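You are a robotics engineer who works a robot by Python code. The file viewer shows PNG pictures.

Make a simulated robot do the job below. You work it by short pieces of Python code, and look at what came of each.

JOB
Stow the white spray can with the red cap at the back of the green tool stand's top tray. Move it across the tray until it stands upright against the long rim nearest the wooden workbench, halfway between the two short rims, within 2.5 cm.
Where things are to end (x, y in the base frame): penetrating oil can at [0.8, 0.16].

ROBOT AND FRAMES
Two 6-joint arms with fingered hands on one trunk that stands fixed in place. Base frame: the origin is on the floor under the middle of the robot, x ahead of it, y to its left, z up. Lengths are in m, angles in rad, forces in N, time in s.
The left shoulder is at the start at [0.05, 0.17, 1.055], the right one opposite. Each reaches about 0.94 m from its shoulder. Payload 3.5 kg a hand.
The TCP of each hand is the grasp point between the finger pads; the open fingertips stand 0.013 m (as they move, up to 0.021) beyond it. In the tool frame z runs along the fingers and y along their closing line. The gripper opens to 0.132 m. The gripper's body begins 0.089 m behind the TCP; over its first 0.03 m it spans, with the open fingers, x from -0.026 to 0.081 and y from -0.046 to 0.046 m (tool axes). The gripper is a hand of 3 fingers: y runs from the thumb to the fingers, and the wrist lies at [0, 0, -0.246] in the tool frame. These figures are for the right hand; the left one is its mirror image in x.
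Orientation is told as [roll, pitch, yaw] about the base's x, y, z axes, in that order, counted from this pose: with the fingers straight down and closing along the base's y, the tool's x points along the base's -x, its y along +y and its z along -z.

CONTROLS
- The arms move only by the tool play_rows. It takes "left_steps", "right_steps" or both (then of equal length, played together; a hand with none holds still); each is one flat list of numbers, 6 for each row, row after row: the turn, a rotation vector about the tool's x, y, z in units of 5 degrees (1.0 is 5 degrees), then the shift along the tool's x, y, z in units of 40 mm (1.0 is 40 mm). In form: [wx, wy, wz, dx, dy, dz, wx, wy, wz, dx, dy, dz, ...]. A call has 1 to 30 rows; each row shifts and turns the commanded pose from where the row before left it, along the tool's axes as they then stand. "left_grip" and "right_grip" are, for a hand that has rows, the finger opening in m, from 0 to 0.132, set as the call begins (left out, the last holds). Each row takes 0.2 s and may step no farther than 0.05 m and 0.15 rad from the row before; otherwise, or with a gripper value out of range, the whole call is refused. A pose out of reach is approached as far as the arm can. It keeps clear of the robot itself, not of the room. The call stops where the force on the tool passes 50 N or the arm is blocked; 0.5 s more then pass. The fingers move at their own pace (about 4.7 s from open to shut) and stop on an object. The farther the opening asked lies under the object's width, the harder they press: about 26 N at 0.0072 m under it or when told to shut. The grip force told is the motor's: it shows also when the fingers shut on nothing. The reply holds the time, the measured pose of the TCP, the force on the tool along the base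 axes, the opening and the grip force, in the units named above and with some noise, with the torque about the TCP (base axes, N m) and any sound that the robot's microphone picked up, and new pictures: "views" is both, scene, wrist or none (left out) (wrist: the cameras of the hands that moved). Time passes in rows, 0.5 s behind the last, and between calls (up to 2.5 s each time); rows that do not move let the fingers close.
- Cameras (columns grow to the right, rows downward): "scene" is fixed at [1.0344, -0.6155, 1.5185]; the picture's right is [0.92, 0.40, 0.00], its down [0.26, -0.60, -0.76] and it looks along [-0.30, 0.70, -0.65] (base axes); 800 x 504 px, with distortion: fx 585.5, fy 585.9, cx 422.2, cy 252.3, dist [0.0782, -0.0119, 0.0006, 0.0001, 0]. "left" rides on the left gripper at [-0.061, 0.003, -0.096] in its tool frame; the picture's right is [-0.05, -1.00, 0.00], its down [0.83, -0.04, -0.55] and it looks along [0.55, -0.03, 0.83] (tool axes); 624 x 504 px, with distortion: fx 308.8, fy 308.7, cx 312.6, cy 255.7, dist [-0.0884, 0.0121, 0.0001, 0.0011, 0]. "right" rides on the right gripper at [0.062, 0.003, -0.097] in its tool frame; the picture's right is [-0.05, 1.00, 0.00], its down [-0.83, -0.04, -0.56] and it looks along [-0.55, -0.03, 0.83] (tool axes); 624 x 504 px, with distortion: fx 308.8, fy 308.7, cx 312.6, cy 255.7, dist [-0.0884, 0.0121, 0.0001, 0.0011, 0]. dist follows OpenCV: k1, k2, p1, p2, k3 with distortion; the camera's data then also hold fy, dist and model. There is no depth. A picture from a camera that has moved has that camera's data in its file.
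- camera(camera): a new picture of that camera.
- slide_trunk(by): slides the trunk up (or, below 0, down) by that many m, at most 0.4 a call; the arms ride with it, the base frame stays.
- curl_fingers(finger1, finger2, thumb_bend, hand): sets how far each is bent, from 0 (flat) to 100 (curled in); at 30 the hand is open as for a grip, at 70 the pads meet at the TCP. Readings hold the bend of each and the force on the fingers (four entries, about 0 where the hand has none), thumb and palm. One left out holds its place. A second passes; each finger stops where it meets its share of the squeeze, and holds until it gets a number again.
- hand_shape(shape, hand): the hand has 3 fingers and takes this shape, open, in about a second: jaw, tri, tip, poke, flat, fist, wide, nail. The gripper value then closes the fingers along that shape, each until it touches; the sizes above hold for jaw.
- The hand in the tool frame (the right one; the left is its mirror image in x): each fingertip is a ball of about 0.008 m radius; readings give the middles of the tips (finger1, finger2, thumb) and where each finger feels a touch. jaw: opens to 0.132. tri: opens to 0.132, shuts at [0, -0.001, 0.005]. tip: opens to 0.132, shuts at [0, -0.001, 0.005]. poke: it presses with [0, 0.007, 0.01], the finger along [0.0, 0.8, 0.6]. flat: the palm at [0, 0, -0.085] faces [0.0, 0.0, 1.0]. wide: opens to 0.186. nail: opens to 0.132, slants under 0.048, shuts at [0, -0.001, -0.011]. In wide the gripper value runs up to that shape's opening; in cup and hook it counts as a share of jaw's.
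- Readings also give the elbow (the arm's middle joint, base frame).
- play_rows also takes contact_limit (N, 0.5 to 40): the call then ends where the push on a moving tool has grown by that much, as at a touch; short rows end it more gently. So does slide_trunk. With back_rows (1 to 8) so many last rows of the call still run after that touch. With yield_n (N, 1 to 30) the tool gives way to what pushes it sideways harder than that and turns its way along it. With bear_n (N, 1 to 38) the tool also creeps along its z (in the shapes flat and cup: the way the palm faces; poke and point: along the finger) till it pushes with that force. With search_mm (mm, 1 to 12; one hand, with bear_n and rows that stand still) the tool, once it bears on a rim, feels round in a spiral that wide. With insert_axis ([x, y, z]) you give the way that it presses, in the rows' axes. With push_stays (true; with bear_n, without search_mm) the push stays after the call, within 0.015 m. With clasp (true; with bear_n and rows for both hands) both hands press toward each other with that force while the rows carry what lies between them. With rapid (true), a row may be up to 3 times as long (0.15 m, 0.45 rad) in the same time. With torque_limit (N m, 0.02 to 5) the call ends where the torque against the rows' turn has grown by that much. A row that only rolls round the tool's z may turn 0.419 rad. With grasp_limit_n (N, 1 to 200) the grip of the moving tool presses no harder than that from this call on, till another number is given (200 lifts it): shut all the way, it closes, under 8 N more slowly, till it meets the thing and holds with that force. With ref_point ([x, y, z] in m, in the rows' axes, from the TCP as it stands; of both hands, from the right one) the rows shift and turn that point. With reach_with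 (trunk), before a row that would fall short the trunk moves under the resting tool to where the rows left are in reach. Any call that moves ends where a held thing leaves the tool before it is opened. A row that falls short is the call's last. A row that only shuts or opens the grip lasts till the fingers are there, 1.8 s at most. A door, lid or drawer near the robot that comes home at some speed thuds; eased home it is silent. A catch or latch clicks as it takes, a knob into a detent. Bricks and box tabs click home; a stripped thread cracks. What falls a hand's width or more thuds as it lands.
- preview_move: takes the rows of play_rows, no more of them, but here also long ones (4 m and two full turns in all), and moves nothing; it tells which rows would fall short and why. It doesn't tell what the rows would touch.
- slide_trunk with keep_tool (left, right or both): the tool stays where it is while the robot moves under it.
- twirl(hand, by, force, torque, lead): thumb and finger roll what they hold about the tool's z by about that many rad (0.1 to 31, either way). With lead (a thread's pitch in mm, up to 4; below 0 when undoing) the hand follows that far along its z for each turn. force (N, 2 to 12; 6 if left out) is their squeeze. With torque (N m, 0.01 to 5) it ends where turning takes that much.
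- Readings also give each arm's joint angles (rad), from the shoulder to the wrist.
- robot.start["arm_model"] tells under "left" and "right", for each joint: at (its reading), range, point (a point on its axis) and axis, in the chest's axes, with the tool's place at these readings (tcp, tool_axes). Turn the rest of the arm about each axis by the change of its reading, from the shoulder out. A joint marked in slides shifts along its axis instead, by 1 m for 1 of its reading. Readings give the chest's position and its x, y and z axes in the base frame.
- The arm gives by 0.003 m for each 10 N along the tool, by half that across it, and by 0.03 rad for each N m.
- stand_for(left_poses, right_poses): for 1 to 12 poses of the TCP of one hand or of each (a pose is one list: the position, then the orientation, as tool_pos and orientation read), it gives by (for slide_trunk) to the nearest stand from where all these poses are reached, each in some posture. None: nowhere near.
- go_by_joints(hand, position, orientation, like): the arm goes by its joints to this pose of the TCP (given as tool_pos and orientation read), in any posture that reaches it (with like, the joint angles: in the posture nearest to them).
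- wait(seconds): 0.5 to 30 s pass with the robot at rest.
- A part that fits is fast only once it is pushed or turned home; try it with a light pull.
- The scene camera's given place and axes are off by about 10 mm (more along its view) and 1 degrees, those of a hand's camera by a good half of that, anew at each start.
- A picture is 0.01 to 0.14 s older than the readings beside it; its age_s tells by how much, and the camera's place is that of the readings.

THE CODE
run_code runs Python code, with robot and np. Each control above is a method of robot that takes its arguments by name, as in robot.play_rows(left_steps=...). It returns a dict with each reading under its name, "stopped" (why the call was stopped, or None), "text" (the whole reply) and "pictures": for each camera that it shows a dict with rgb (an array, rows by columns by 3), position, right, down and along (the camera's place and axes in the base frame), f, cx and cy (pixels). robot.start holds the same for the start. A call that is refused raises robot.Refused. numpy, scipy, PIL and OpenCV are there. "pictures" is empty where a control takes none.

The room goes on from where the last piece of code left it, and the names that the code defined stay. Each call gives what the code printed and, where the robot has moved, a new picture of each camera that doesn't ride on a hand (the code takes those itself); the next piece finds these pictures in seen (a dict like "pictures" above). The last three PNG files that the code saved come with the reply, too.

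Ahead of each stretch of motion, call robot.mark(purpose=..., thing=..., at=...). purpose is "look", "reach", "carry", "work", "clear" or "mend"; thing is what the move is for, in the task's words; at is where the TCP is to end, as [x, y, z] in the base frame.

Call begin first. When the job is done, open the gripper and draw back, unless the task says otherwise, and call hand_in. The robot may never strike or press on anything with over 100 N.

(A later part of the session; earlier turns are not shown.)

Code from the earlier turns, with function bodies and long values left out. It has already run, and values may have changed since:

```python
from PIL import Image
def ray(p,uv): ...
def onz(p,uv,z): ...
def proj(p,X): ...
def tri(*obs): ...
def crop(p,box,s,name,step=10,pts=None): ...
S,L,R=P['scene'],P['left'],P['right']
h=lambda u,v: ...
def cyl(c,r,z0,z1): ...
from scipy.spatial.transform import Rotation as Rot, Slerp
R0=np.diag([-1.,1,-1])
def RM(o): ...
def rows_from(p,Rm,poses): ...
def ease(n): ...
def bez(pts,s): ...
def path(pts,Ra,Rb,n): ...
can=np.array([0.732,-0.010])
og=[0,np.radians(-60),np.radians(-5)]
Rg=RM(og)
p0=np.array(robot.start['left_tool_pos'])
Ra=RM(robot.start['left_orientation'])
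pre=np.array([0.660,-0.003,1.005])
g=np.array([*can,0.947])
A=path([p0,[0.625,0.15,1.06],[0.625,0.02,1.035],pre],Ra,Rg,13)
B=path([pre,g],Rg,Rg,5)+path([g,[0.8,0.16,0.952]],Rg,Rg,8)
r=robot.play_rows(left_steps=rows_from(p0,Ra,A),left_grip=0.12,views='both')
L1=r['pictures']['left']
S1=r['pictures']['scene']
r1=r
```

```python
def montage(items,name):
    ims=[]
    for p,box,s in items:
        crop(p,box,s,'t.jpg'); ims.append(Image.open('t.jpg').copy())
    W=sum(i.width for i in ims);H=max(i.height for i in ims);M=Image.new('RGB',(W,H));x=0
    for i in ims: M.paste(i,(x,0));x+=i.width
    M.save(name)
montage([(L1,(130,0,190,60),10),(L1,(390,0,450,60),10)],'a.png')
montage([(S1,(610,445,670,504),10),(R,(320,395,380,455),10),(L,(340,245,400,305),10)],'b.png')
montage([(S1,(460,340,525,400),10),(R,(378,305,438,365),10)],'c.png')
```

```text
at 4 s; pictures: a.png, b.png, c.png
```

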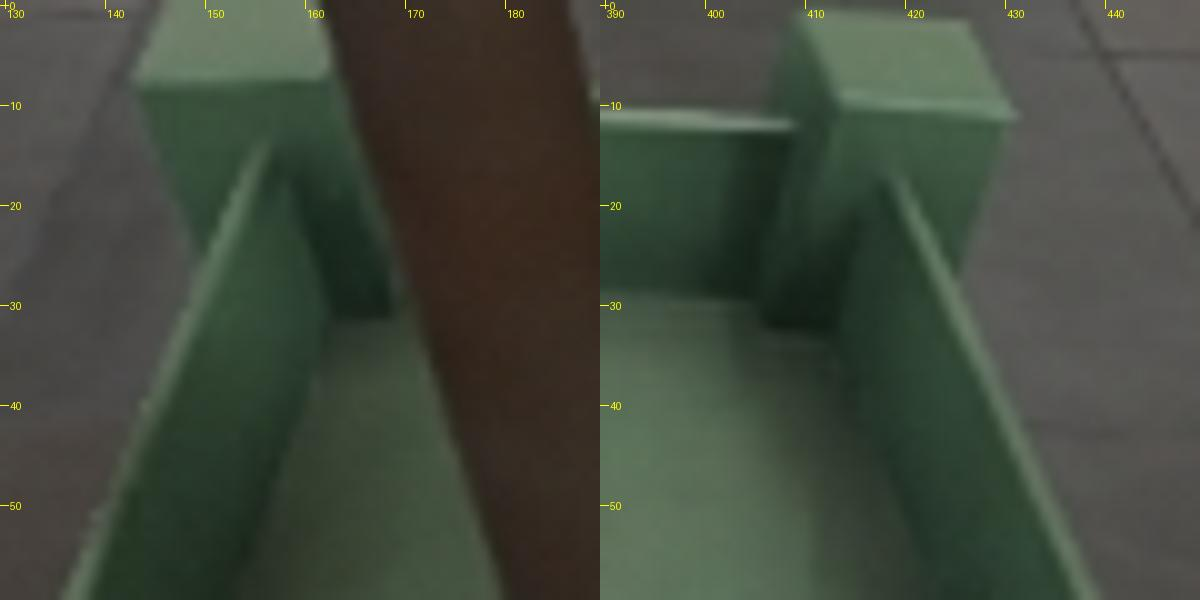

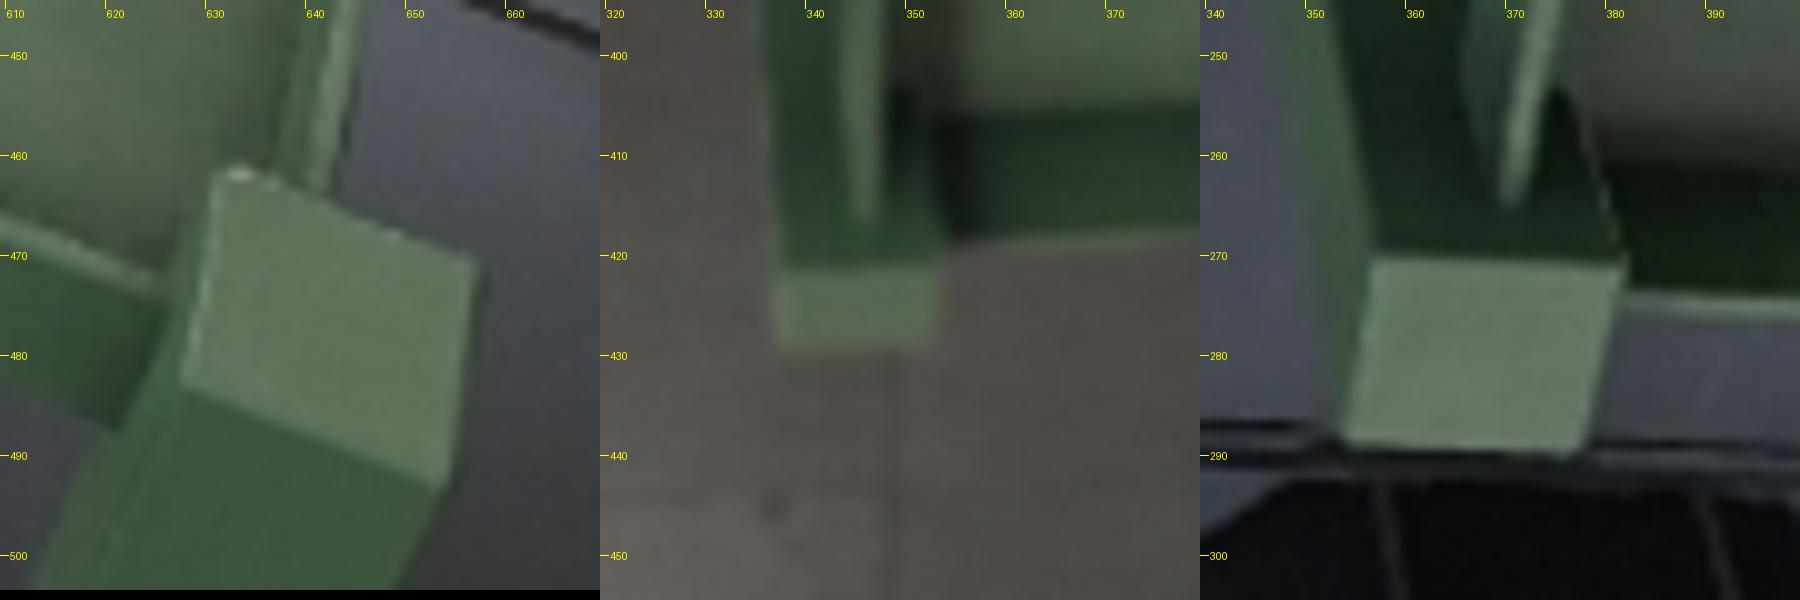

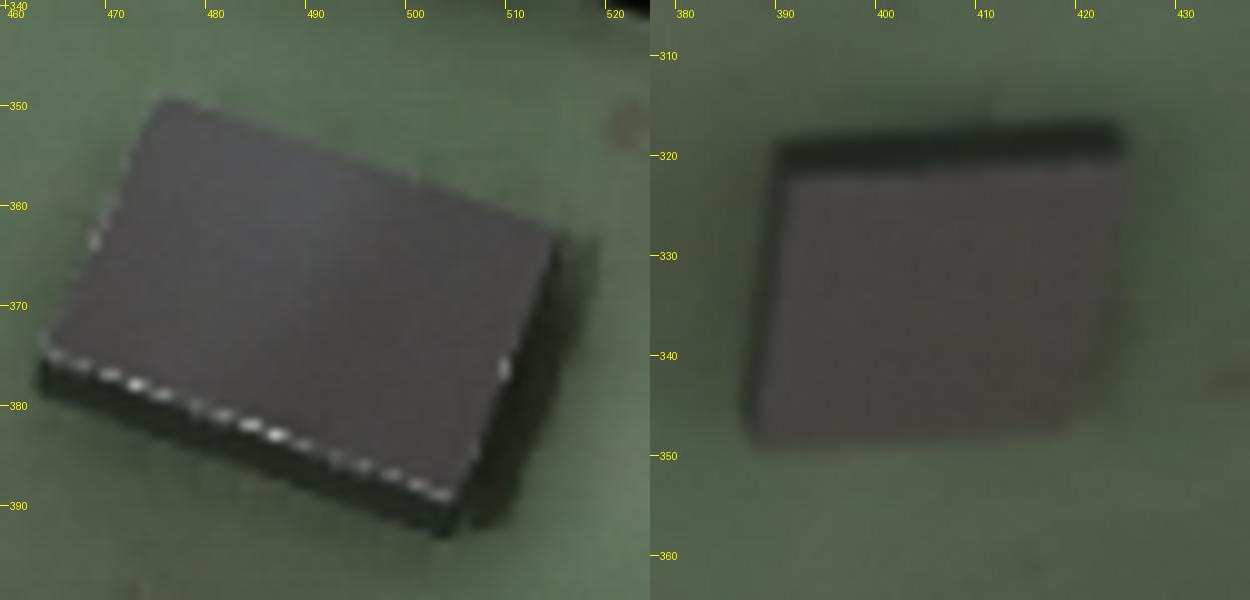

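```python
from scipy.optimize import least_squares
def adj(p,e):
    M=np.stack([p['right'],p['down'],p['along']],1); q=dict(p)
    N=M@Rot.from_rotvec(e[3:]).as_matrix()
    q['position']=np.array(p['position'])+M@e[:3]; q['right'],q['down'],q['along']=N.T
    return q
posts=[('S',-1,1,-1,-1,1,312.2,168.3),('S',-1,1,1,-1,1,324.7,171.5),('L',-1,1,1,1,1,356.8,270.2),('L',-1,1,1,-1,1,382.2,271.2),('L',-1,1,-1,-1,1,377.5,290),('L',-1,1,-1,1,1,353.5,288.8),('L',-1,1,1,-1,0,376,253),('S',-1,1,1,-1,0,326,187),
('S',1,1,-1,1,1,669.5,251.5),('S',1,1,1,1,1,689.5,256),('S',1,1,1,-1,1,687.5,266.5),('S',1,1,-1,-1,1,667.3,261.7),('L1',1,1,-1,1,1,143,7.8),('L1',1,1,-1,-1,1,162.5,7.2),('L1',1,1,-1,-1,0,168.7,31.2),('S',1,1,-1,-1,0,662.7,278),
('S',1,-1,-1,1,1,631.3,460.8),('S',1,-1,1,1,1,657.3,470.7),('S',1,-1,1,-1,1,654.3,493.3),('S',1,-1,-1,-1,1,627.5,483),('R',1,-1,-1,-1,1,337,421.3),('R',1,-1,-1,1,1,353.7,420.5),('R',1,-1,1,1,1,353,429),('R',1,-1,1,-1,1,337.3,429.8),
('L1',1,-1,-1,1,1,413.5,10),('L1',1,-1,-1,-1,1,431.2,11.5),('L1',1,-1,1,-1,1,426,1.7),('L1',1,-1,1,1,1,409,0.5),('L1',1,-1,-1,1,0,405.7,32.3)]
ties=[[('S',475.5,348.7),('R',425.3,320.5)],[('S',515.3,362.7),('R',421,347.7)],[('S',505,389.5),('R',388,349.3),('L1',396.5,91)],[('S',463.3,374.8),('R',391.5,322.2),('L1',406.3,122.7)]]
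bot=[('S',400,301.8),('S',390,299.3),('S',410,299.8),('L1',308,273.3),('L1',290,268.7),('L1',326,268),('L',601.3,45),('L',606,25),('L',607,63)]
capl=[('S',398,239.3),('L1',316,181),('L1',290,176.5),('L1',345,175.5)]
sil=[('S',378.5,245),('S',380.3,280),('S',421.5,245),('S',421.3,280),('L1',264,180),('L1',272,236),('L1',360.5,180),('L1',343.5,240),('R',580,236)]
tips=np.array(r1['left_tool_pos'])+np.array(r1['left_fingertips'])@RM(r1['left_orientation']).T
def cams(x): return dict(S=adj(S,x[0:6]),L=adj(L,x[6:12]),L1=adj(L1,x[6:12]),R=adj(R,x[12:18]))
def res(x):
    C=cams(x); cx,cy,yaw,a,b,w,zp,zf,kx,ky,kr,zc=x[18:30]; T=x[30:].reshape(-1,3); o=[]
    o+=list(x[0:6]/[.008,.008,.015,.015,.015,.015])+list(x[6:18]/([.004]*3+[.008]*3+[.004]*3+[.008]*3))
    Rz=Rot.from_euler('z',yaw).as_matrix()
    for c,sx,sy,ex,ey,top,u,v in posts:
        X=Rz@[sx*a+ex*w,sy*b+ey*w,zp if top else zf]+[cx,cy,0]; o+=list((proj(C[c],X)[0]-[u,v])/0.8)
    for X,t in zip(T,ties):
        for c,u,v in t: o+=list((proj(C[c],X)[0]-[u,v])/0.8)
    for lst,z in ((bot,zf),(capl,zc)):
        for c,u,v in lst: o.append((np.linalg.norm(onz(C[c],(u,v),z)[:2]-[kx,ky])-kr)/0.0015)
    for c,u,v in sil:
        oo,d=ray(C[c],(u,v)); d2=d[:2]/np.linalg.norm(d[:2]); e=np.array([kx,ky])-oo[:2]
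        o.append((abs(d2[0]*e[1]-d2[1]*e[0])-kr)/0.001)
    o+=list(((proj(C['S'],tips)-[[383,177],[377,185],[328.5,230.5]])/1.5).ravel())
    o+=list(((proj(C['L1'],tips)-[[152,213],[163,258],[466,254]])/5).ravel())
    return np.array(o)
x0=np.r_[np.zeros(18),0.795,0,0,0.33,0.203,0.015,0.895,0.857,0.74,-0.01,0.033,0.98,0.885,-0.09,0.868,0.945,-0.087,0.868,0.944,-0.137,0.868,0.886,-0.138,0.868]
sol=least_squares(res,x0,loss='soft_l1',x_scale=0.01); x=sol.x
sd=np.sqrt(np.diag(np.linalg.inv(sol.jac.T@sol.jac)))
print(x[:18].round(4))
for n,v,s in zip('cx cy yaw a b w zp zf kx ky kr zc'.split(),x[18:30],sd[18:30]): print(n,round(v,4),round(s,4))
print(res(x).round(1))
C=cams(x); zf=x[25]
print('rim foot',[onz(C['S'],uv,zf).round(4) for uv in [(530,239),(580,252),(660,273),(360,192.5)]],[onz(C['L1'],uv,zf).round(4) for uv in [(162.3,31.5),(153,58)]])
print([onz(C['S'],(399,200.5),z).round(3) for z in (1.02,1.03,1.04)])
```

```text
[ 0.0003 -0.0082 -0.0021 -0.0073  0.0048 -0.0046  0.0011 -0.0002 -0.0154
 -0.0067 -0.0011 -0.0018  0.004   0.0056 -0.0034 -0.0057  0.0039  0.0053]
cx 0.7989 0.0021
cy 0.0001 0.0017
yaw -0.0055 0.0045
a 0.3291 0.0019
b 0.1997 0.0013
w 0.0142 0.0002
zp 0.9009 0.0018
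zf 0.8672 0.0021
kx 0.7383 0.0014
ky -0.0097 0.0014
kr 0.0319 0.0004
zc 0.994 0.0016
[ 0.  -1.  -0.1 -0.5  0.3 -0.3  0.3 -0.  -3.9 -0.8 -0.1 -0.2  1.   1.4
 -0.9 -0.7  0.5  0.7 -0.4 -0.2  0.   0.1  0.3 -0.6 -0.4 -0.5 -0.   0.
  0.2  0.3  1.1  1.6  0.7 -1.1  0.9 -0.2 -0.2  0.3  0.1  0.9  1.   0.6
 -0.9  0.4 -1.1 -0.1  0.5 -0.6 -0.6 -0.5 -0.2 -0.5  0.4 -0.1  0.3 -0.1
 -0.3 -0.8  0.4  0.4 -0.5  0.6 -0.3 -0.4  0.  -0.7 -0.4 -0.3  0.  -0.6
  0.7  0.6  0.1  0.6  1.3  0.  -0.3  0.6  0.5  0.3  0.3 -0.7 -0.7 -0.4
  0.1  0.   0.2  0.2  0.2  0.2  0.   0.1  0.3  0.2  0.2  0.2 -0.3 -0.6
 -0.7  0.1 -0.  -0.3 -0.7 -1.2 -0.2 -0.3  0.1  0.2  0.2  0.2  0.4  0.4
  0.5  0.1  0.2  0.3  0.1 -0.1 -0.3 -0.2 -0.6  0.5 -0.9 -1.4 -0.7 -0.4
 -0.4  0.4  0.2 -0.1]
rim foot [array([0.8938, 0.1925, 0.8672]), array([0.981 , 0.1933, 0.8672]), array([1.1103, 0.1938, 0.8672]), array([0.5547, 0.1953, 0.8672])] [array([1.1133, 0.1941, 0.8672]), array([1.0419, 0.1934, 0.8672])]
[array([0.727, 0.014, 1.02 ]), array([7.33e-01, 1.00e-03, 1.03e+00]), array([ 0.739, -0.011,  1.04 ])]
at 4 s; pictures: none, as the robot has not moved
```

```python
def pose(r): return np.array(r['left_tool_pos']),RM(r['left_orientation'])
def show(r):
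    print('\n'.join(l for l in r['text'].split('\n') if not l.startswith(('right','chest','trunk'))))
g=np.array([0.739,-0.010,0.956])
p,Q=pose(r1)
robot.mark(purpose='reach',thing='white spray can with the red cap',at=[float(v) for v in g])
r=robot.play_rows(left_steps=rows_from(p,Q,path([p,g],Q,Rg,7)),left_grip=0.095,views='both')
show(r); r2=r
L2=r['pictures']['left']
Image.fromarray(L2['rgb']).resize((1248,1008),Image.BICUBIC).save('a.png')
if r['stopped'] is None and max(r['left_finger forces'])<1 and np.linalg.norm(pose(r)[0]-g)<0.005:
    r=robot.play_rows(left_steps=[0.]*6,left_grip=0.0,grasp_limit_n=20,views='both')
    show(r); r3=r
    Image.fromarray(r['pictures']['left']['rgb']).resize((1248,1008),Image.BICUBIC).save('b.png')
    crop(r['pictures']['scene'],(290,150,490,320),5,'c.png')
```

```text
time: 5.7
left_tool_pos: [0.7415, -0.0087, 0.9562]
left_orientation: [-0.002, -1.048, -0.087]
left_wrist_force: [-0.1, 1.4, 0.5]
left_wrist_torque: [-0.03, 0.0, 0.04]
left_opening: 0.0913
left_grip_force: 0.1
left_shape: jaw
left_bend: [41.0, 41.0, 43.0]
left_finger forces: [0.0, 0.0, 0.0, 0.0, 0.0, 0.1]
left_fingertips: [[-0.0121, 0.0553, 0.0053], [0.0127, 0.0548, 0.0054], [0.0, -0.056, 0.0036]]
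left_joint angles: [-0.323, 1.621, 0.0, 0.084, -0.356, -0.614, 1.986]
left_elbow: [0.4306, 0.0416, 1.0767]
left joints allow a turn about the tool's z of: [4.887, -1.047]
time: 7.8
left_tool_pos: [0.7418, -0.0086, 0.9561]
left_orientation: [-0.002, -1.048, -0.087]
left_wrist_force: [0.8, 0.8, 0.8]
left_mean force: [0.34, 0.32, 0.05]
left_wrist_torque: [-0.01, -0.02, 0.0]
left_opening: 0.0585
left_grip_force: 19.8
left_shape: jaw
left_bend: [54.0, 53.0, 51.0]
left_finger forces: [8.7, 9.3, 0.0, 0.1, 18.1, 0.1]
left_fingertips: [[-0.0117, 0.0343, 0.0043], [0.0118, 0.0357, 0.0054], [0.0003, -0.0399, 0.0049]]
left_touch: [[-0.0106, 0.0293, 0.0035], [0.0121, 0.031, 0.005], [0.0002, -0.0334, 0.0043]]
left_joint angles: [-0.323, 1.621, 0.0, 0.084, -0.356, -0.614, 1.986]
left_elbow: [0.4353, 0.0411, 1.0761]
left joints allow a turn about the tool's z of: [4.887, -1.047]
at 8 s; pictures: scene, a.png, b.png, c.png
```

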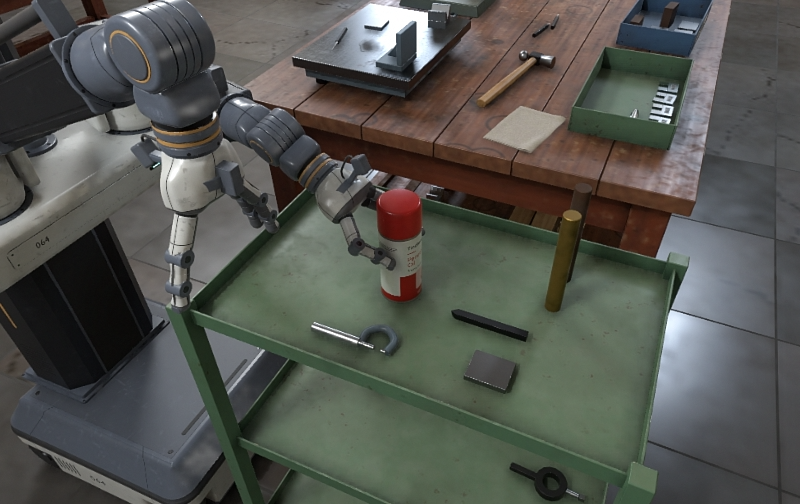

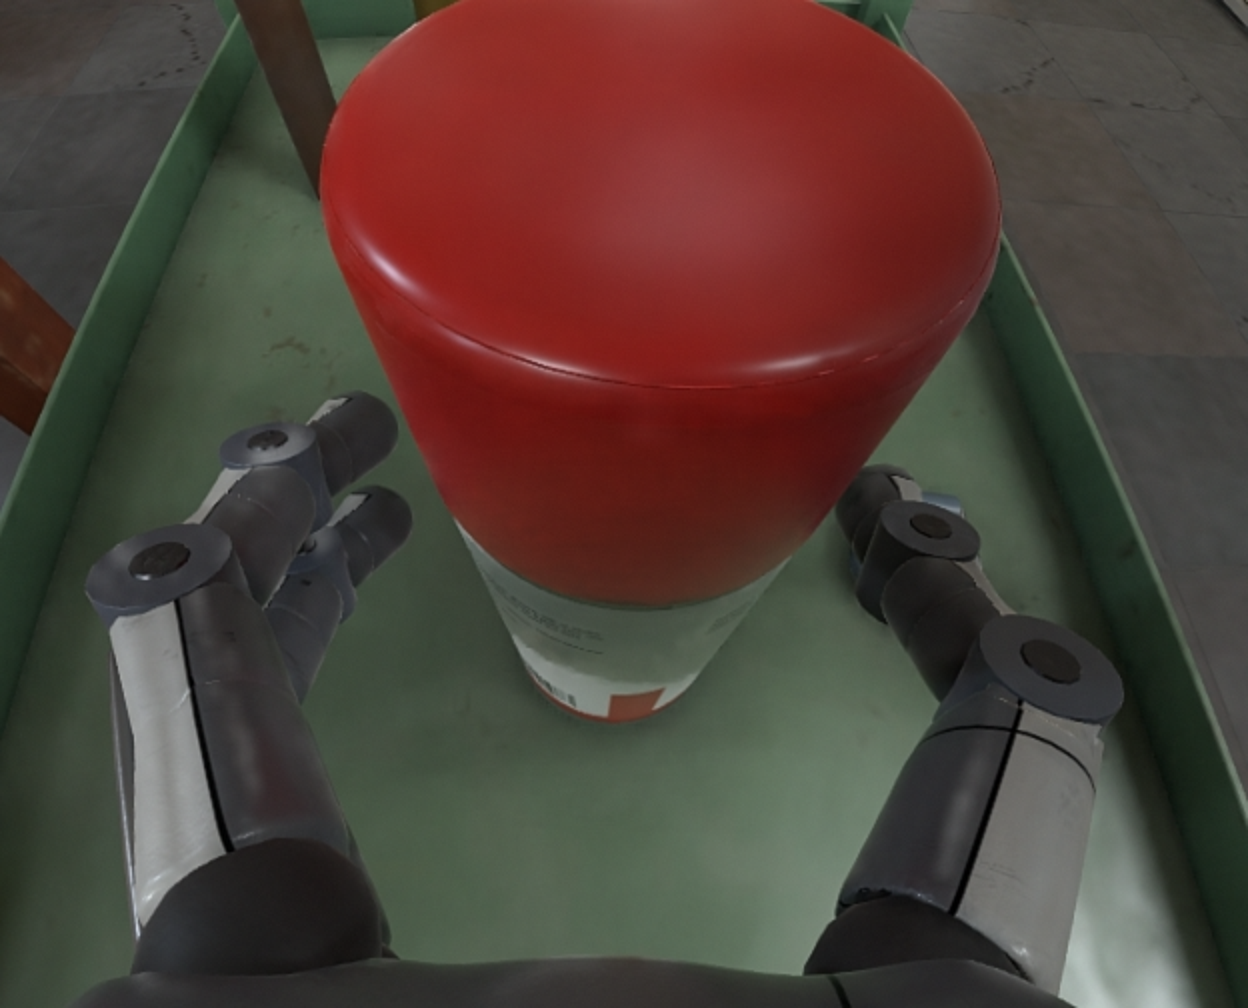

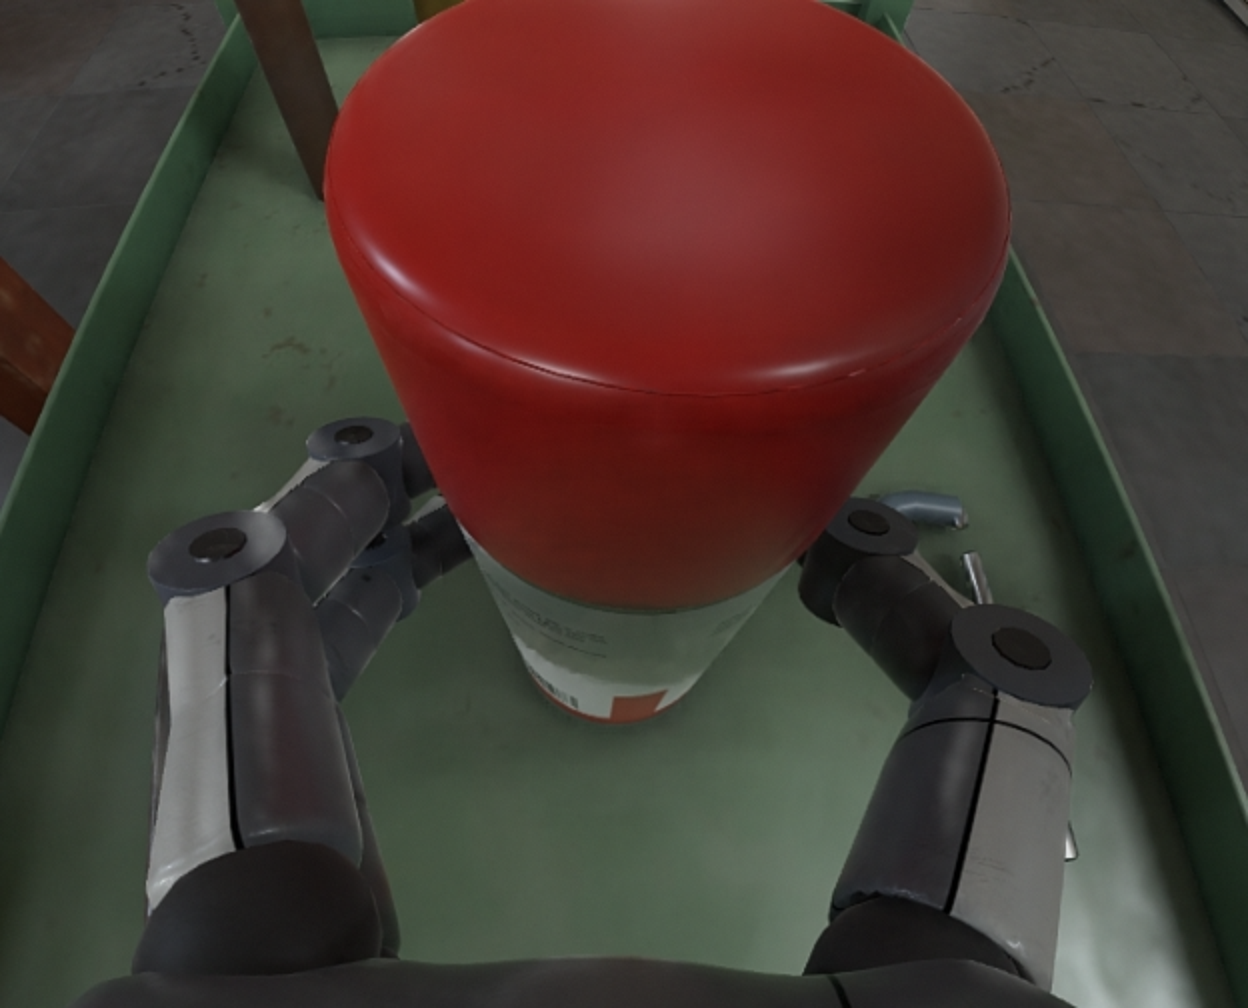

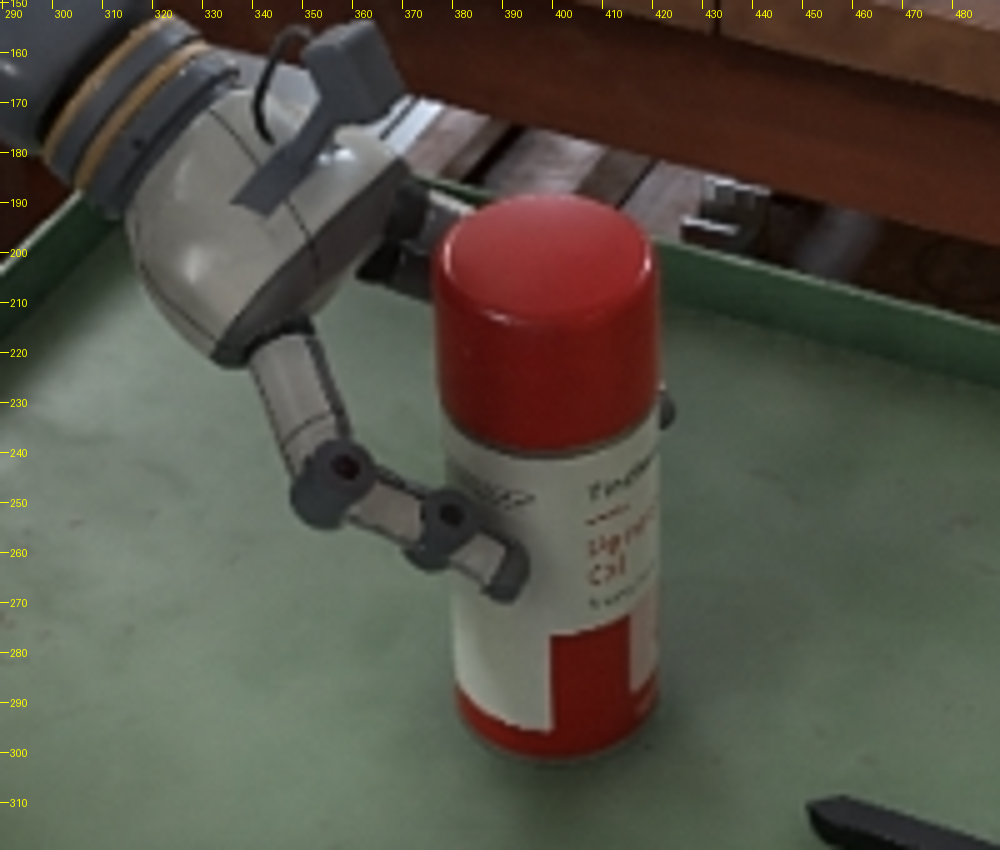

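```python
pg,Q=pose(r3)
end=pg+[0.060,0.172,0]
robot.mark(purpose='carry',thing='white spray can with the red cap',at=[float(v) for v in end])
pa=path([pg,pg+[0.004,0.01,0.012],pg+[0.058,0.11,0.008],pg+[0.060,0.162,0.004]],Q,Q,12)
r=robot.play_rows(left_steps=rows_from(pg,Q,pa),views='both'); show(r); r4=r
L4=r['pictures']['left'];S4=r['pictures']['scene']
ck=np.array([0.739,-0.0105])+(pose(r)[0]-pg)[:2]; dz=(pose(r)[0]-pg)[2]; print(ck,dz)
rim=np.array([[xx,0.194,zf] for xx in np.arange(0.65,1.1,0.01)])
crop(L4,(0,0,624,504),2,'a.png',step=50,pts=proj(adj(L4,x[6:12]),np.concatenate([rim,cyl(ck,0.032,zf+dz,zf+dz)])))
crop(S4,(420,110,550,250),7,'b.png',pts=proj(C['S'],np.concatenate([rim,cyl(ck,0.032,zf+dz,1.036+dz)])))
```

```text
time: 10.7
left_tool_pos: [0.7999, 0.1538, 0.9603]
left_orientation: [-0.002, -1.048, -0.085]
left_wrist_force: [0.1, -0.6, -3.3]
left_wrist_torque: [0.02, -0.01, 0.01]
left_opening: 0.0584
left_grip_force: 20.1
left_shape: jaw
left_bend: [54.0, 53.0, 51.0]
left_finger forces: [9.3, 9.3, 0.1, 0.1, 19.0, 0.1]
left_fingertips: [[-0.0117, 0.0343, 0.0043], [0.0118, 0.0357, 0.0054], [0.0003, -0.0399, 0.0049]]
left_touch: [[-0.0112, 0.0289, 0.0043], [0.0111, 0.0311, 0.0046], [-0.0002, -0.0335, 0.0044]]
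left_joint angles: [0.003, 1.627, 0.0, 0.117, 0.147, -0.585, 1.403]
left_elbow: [0.4888, 0.1725, 1.077]
left joints allow a turn about the tool's z of: [4.363, -1.571]
[0.7971 0.1519] 0.0042000000000000925
at 11 s; pictures: scene, a.png, b.png
```

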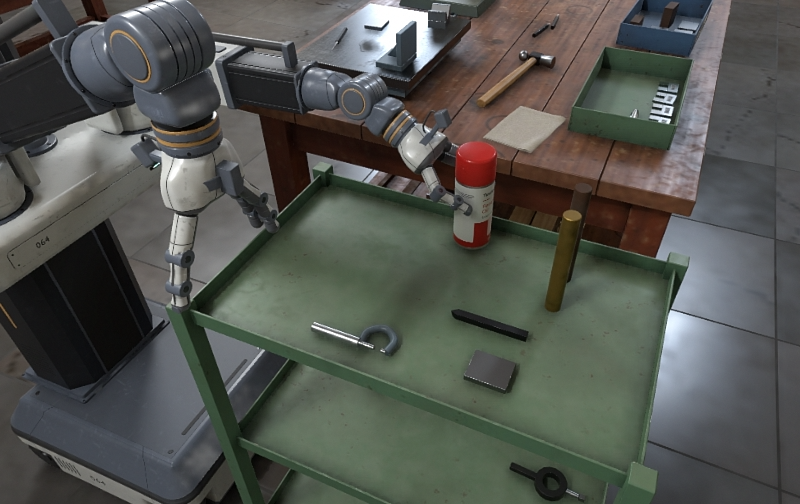

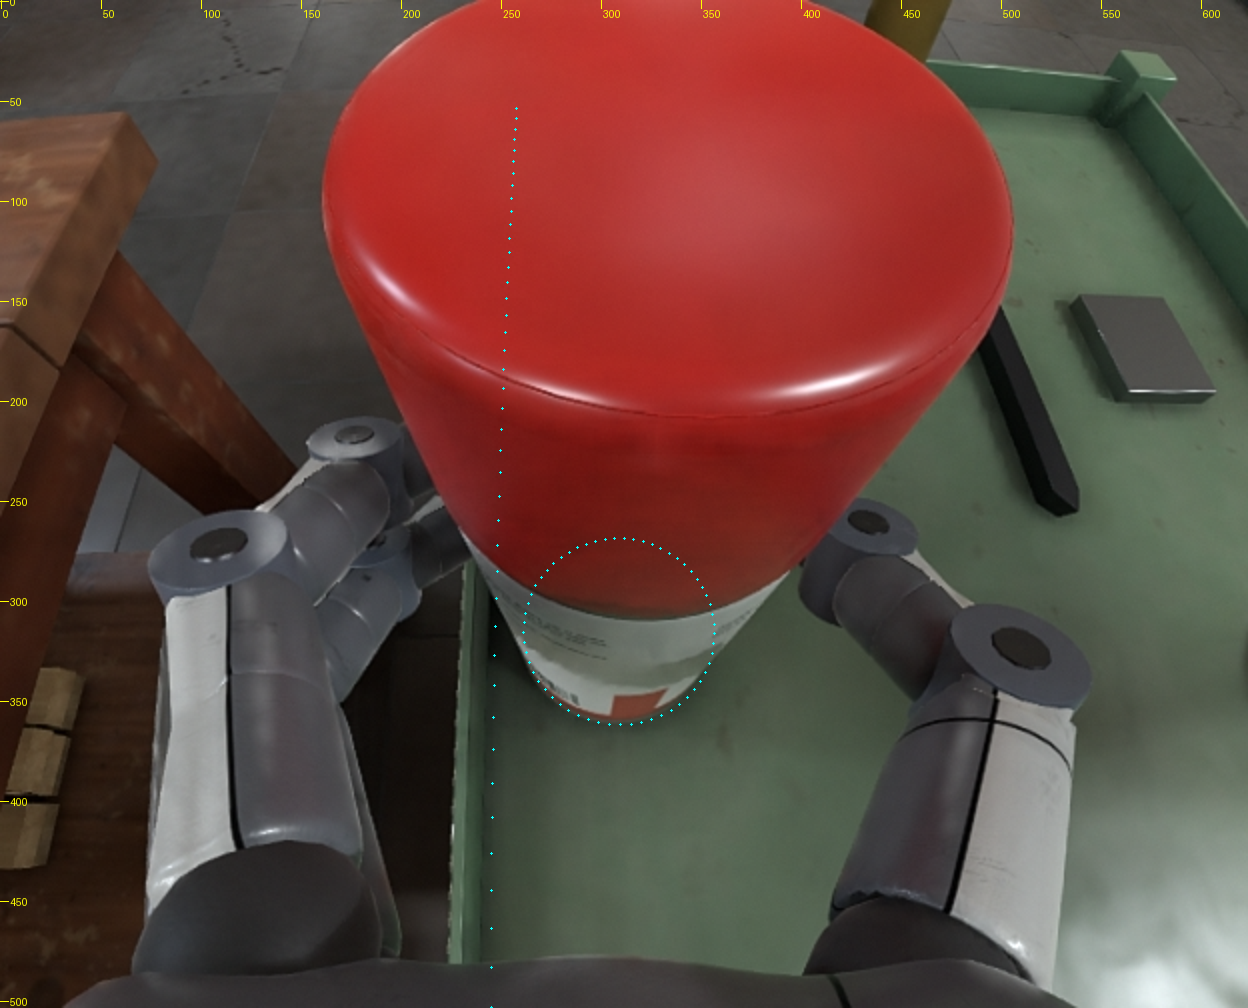

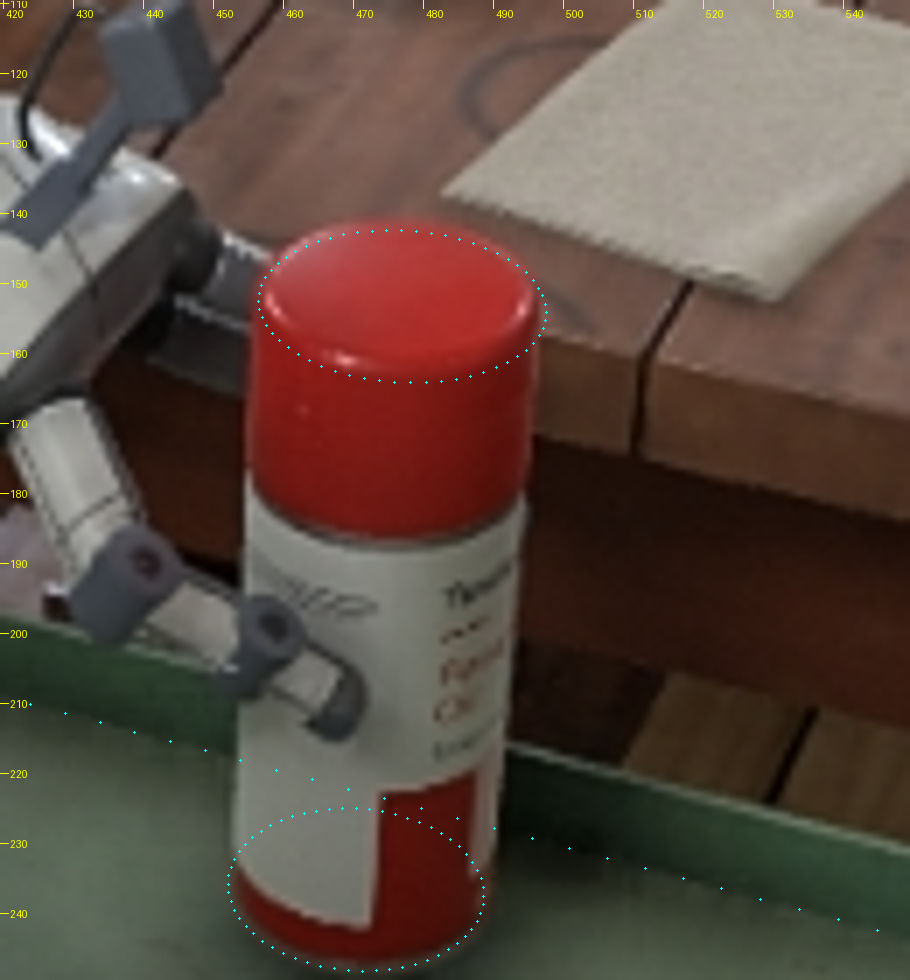

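```python
A4=adj(L4,x[6:12])
q=dict(L4); q['rgb']=np.clip(L4['rgb'].astype(float)*2,0,255).astype(np.uint8)
crop(q,(215,270,365,400),8,'a.png',pts=proj(A4,np.concatenate([rim,cyl(ck,0.032,zf+dz,zf+dz)])))
for v in (320,370,430):
    print(v,L4['rgb'][v-3:v+4,222:252,1].mean(0).round().astype(int))
for uv in [(242.5,320),(241,370),(239.5,430)]: print(onz(A4,uv,zf))
```

```text
320 [20 20 21 22 22 22 21 32 63 76 74 74 74 60 42 49 47 43 40 38 35 28 13 11
 12 13 14 15 16 18]
370 [ 16  16  16  15  13  40  96 101  97  96  96  87  53  60  61  59  57  54
  54  53  48  45  47  47  49  52  53  54  56  58]
430 [ 16  15  28  84 112 106 108 107 106 118  86  84  82  80  76  72  70  67
  63  55  56  56  56  58  60  62  64  66  66  68]
[0.79510618 0.19711689 0.86721081]
[0.76272159 0.19724357 0.86721081]
[0.72805345 0.19747008 0.86721081]
at 11 s; pictures: a.png
```

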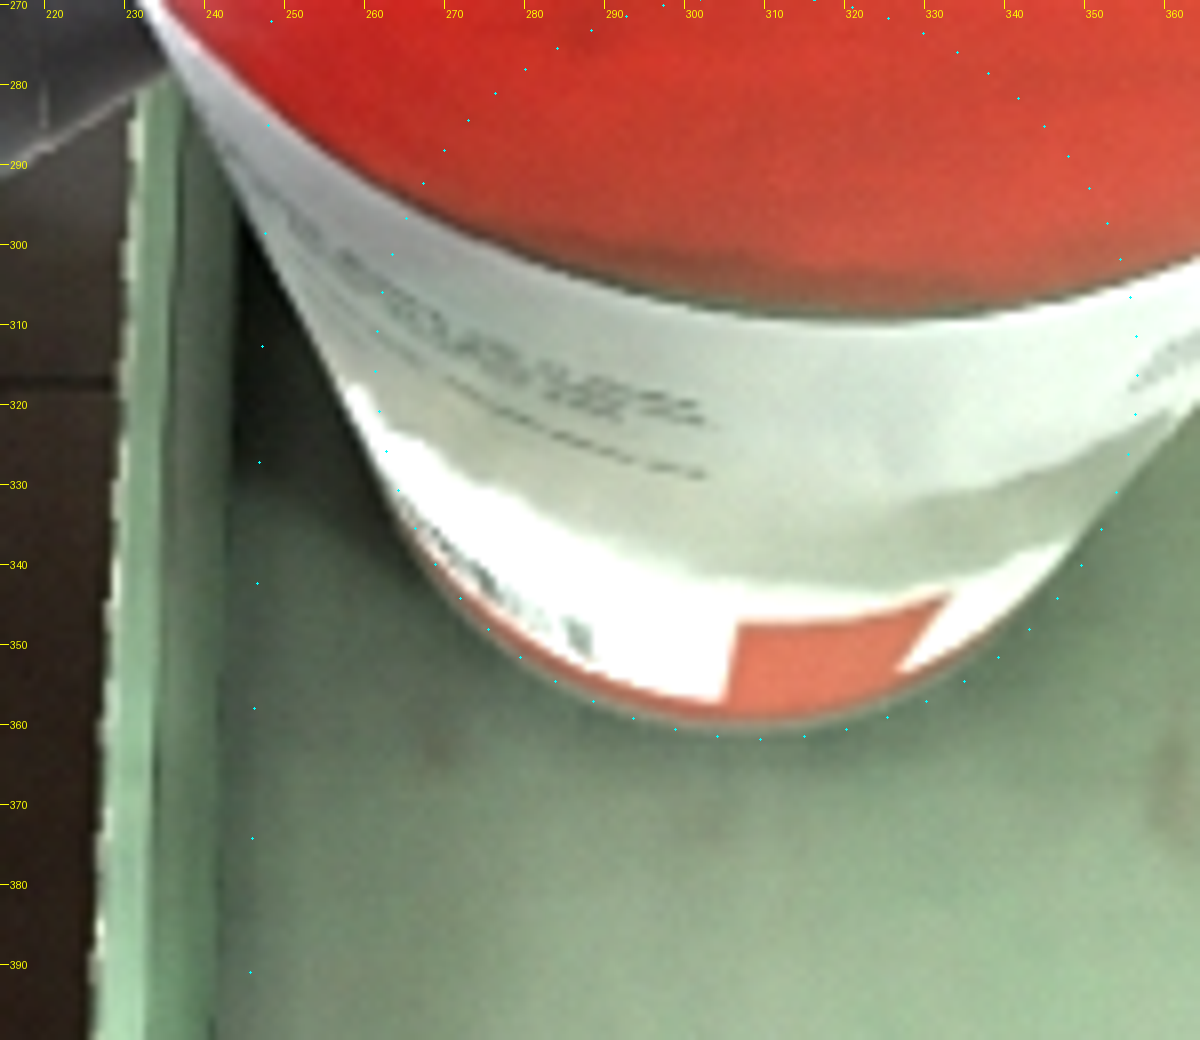

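```python
p,Q=pose(r4)
end=p+[0.002,0.012,-0.005]
robot.mark(purpose='carry',thing='white spray can with the red cap',at=[float(v) for v in end])
pa=[(p+d,Q) for d in np.array([[0.0007,0.004,-0.0003],[0.0014,0.008,-0.0008],[0.0018,0.0108,-0.0015],[0.002,0.012,-0.0027],[0.002,0.012,-0.004],[0.002,0.012,-0.005]])]
r=robot.play_rows(left_steps=rows_from(p,Q,pa)+[0.]*12,contact_limit=5,views='both'); show(r); r5=r
L5=r['pictures']['left'];S5=r['pictures']['scene']
ck=np.array([0.739,-0.0097])+(pose(r)[0]-pg)[:2]; print(ck,(pose(r)[0]-pg)[2])
rim=np.array([[xx,0.1966,zf] for xx in np.arange(0.65,1.1,0.01)])
crop(L5,(0,0,624,504),2,'a.png',step=50,pts=proj(adj(L5,x[6:12]),np.concatenate([rim,cyl(ck,0.032,zf,zf)])))
crop(S5,(420,110,550,255),7,'b.png',pts=proj(C['S'],np.concatenate([rim,cyl(ck,0.032,zf,1.036)])))
```

```text
time: 12.4
left_tool_pos: [0.801, 0.1647, 0.9565]
left_orientation: [-0.002, -1.048, -0.087]
left_wrist_force: [0.1, 0.2, 1.0]
left_mean force: [0.17, 1.19, 0.01]
left_wrist_torque: [0.05, 0.01, -0.02]
left_opening: 0.0584
left_grip_force: 19.8
left_shape: jaw
left_bend: [54.0, 53.0, 51.0]
left_finger forces: [9.7, 9.9, 0.0, 0.0, 18.9, 0.1]
left_fingertips: [[-0.0117, 0.0343, 0.0043], [0.0118, 0.0357, 0.0054], [0.0003, -0.0399, 0.0049]]
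left_touch: [[-0.0114, 0.0296, 0.0042], [0.0105, 0.0313, 0.0053], [0.0005, -0.0334, 0.0044]]
left_joint angles: [0.024, 1.618, 0.0, 0.119, 0.18, -0.578, 1.365]
left_elbow: [0.4868, 0.1838, 1.0784]
left joints allow a turn about the tool's z of: [4.363, -1.571]
[0.7982 0.1636] 0.00040000000000006697
at 12 s; pictures: scene, a.png, b.png
```

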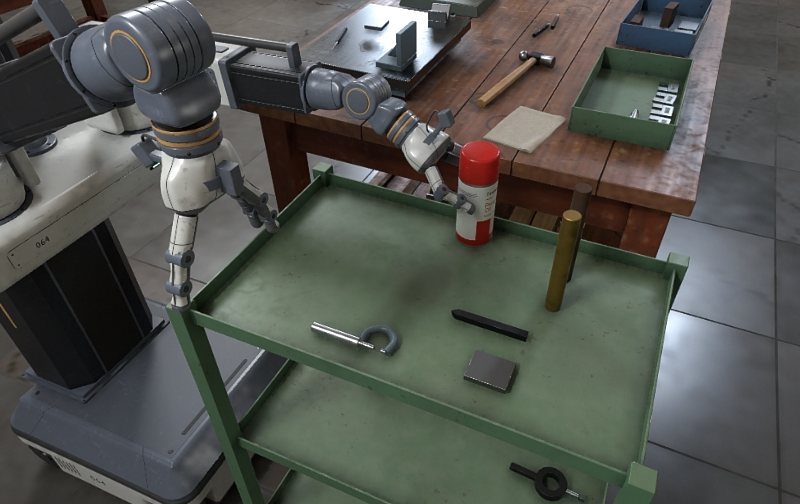

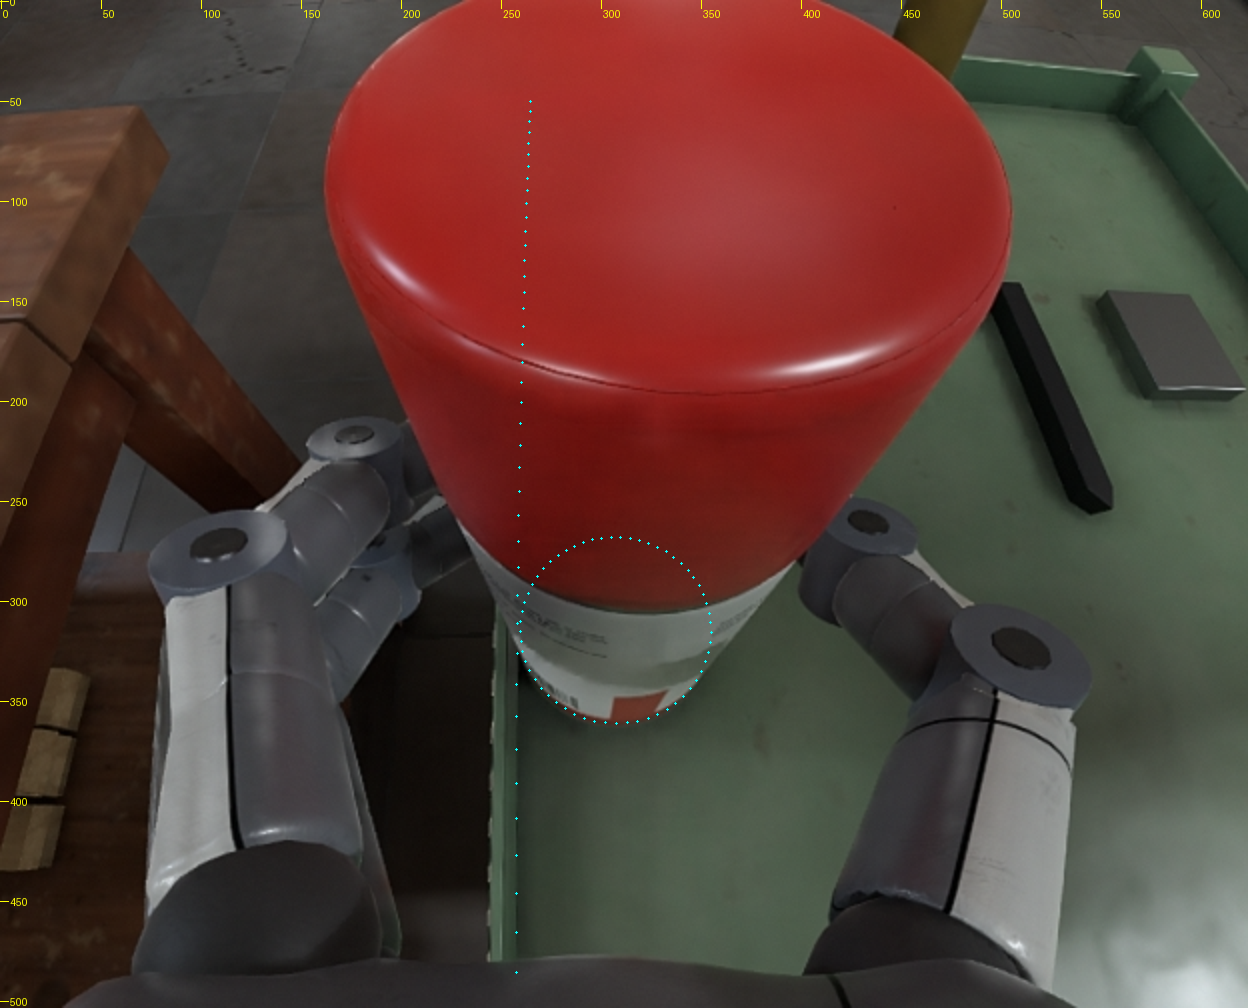

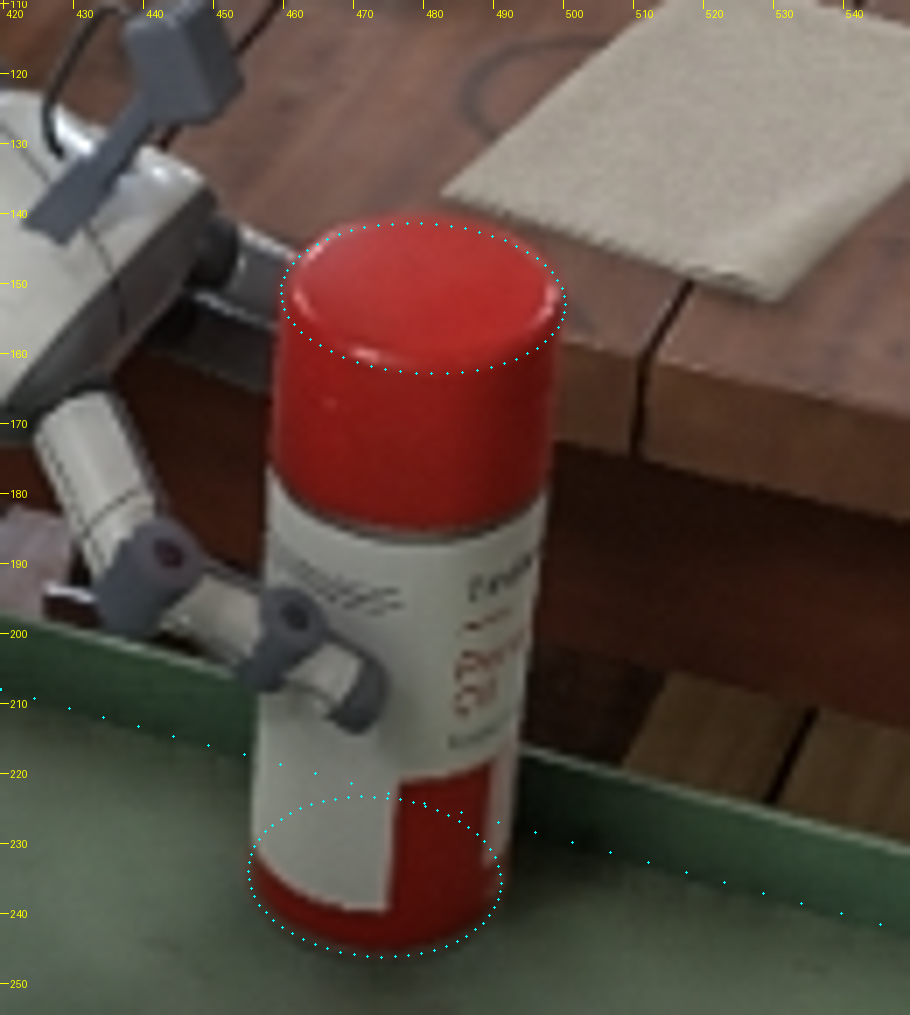

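```python
p,Q=pose(r5)
end=p-0.14*Q[:,2]+[0,0,0.03]
robot.mark(purpose='clear',thing='white spray can with the red cap',at=[float(v) for v in end])
r=robot.play_rows(left_steps=[0.]*6,left_grip=0.09); show(r)
if r['left_opening']>0.08 and max(r['left_finger forces'])<1:
    r=robot.play_rows(left_steps=rows_from(p,Q,path([p,p-0.08*Q[:,2],end],Q,Q,8)),left_grip=0.12,views='both'); show(r); r6=r
    L6=r['pictures']['left'];S6=r['pictures']['scene']
    crop(L6,(0,0,624,504),2,'a.png',step=50,pts=proj(adj(L6,x[6:12]),np.concatenate([rim,cyl(ck,0.032,zf,1.036)])))
    crop(S6,(420,110,550,255),7,'b.png',pts=proj(C['S'],np.concatenate([rim,cyl(ck,0.032,zf,1.036)])))
    Image.fromarray(np.clip(np.abs(S6['rgb'].astype(int)-S['rgb'])*3,0,255).astype(np.uint8)).save('c.png')
```

```text
time: 14.0
left_tool_pos: [0.8002, 0.1645, 0.9541]
left_orientation: [-0.002, -1.048, -0.085]
left_wrist_force: [0.0, 0.1, -0.2]
left_mean force: [-0.19, 0.64, 0.12]
left_wrist_torque: [0.02, 0.01, -0.05]
left_opening: 0.0872
left_grip_force: 0.1
left_shape: jaw
left_bend: [43.0, 43.0, 44.0]
left_finger forces: [0.1, 0.0, 0.0, 0.0, 0.1, 0.0]
left_fingertips: [[-0.0112, 0.0534, 0.005], [0.0124, 0.0535, 0.0052], [0.0003, -0.0531, 0.0046]]
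left_joint angles: [0.024, 1.614, 0.0, 0.119, 0.182, -0.576, 1.363]
left_elbow: [0.4889, 0.1825, 1.0742]
left joints allow a turn about the tool's z of: [4.363, -1.571]
time: 16.1
left_tool_pos: [0.6806, 0.176, 1.055]
left_orientation: [-0.002, -1.048, -0.085]
left_wrist_force: [0.5, 0.3, 0.0]
left_wrist_torque: [0.0, -0.02, -0.03]
left_opening: 0.1188
left_grip_force: 0.0
left_shape: jaw
left_bend: [34.0, 34.0, 34.0]
left_finger forces: [0.1, 0.0, 0.1, 0.0, 0.0, 0.0]
left_fingertips: [[-0.0117, 0.0672, 0.005], [0.0117, 0.0662, 0.0043], [-0.0001, -0.0696, 0.0043]]
left_joint angles: [0.059, 1.859, 0.0, 0.016, 0.175, -0.822, 1.379]
left_elbow: [0.369, 0.1913, 1.1497]
left joints allow a turn about the tool's z of: [4.363, -1.571]
at 16 s; pictures: scene, a.png, b.png, c.png
```

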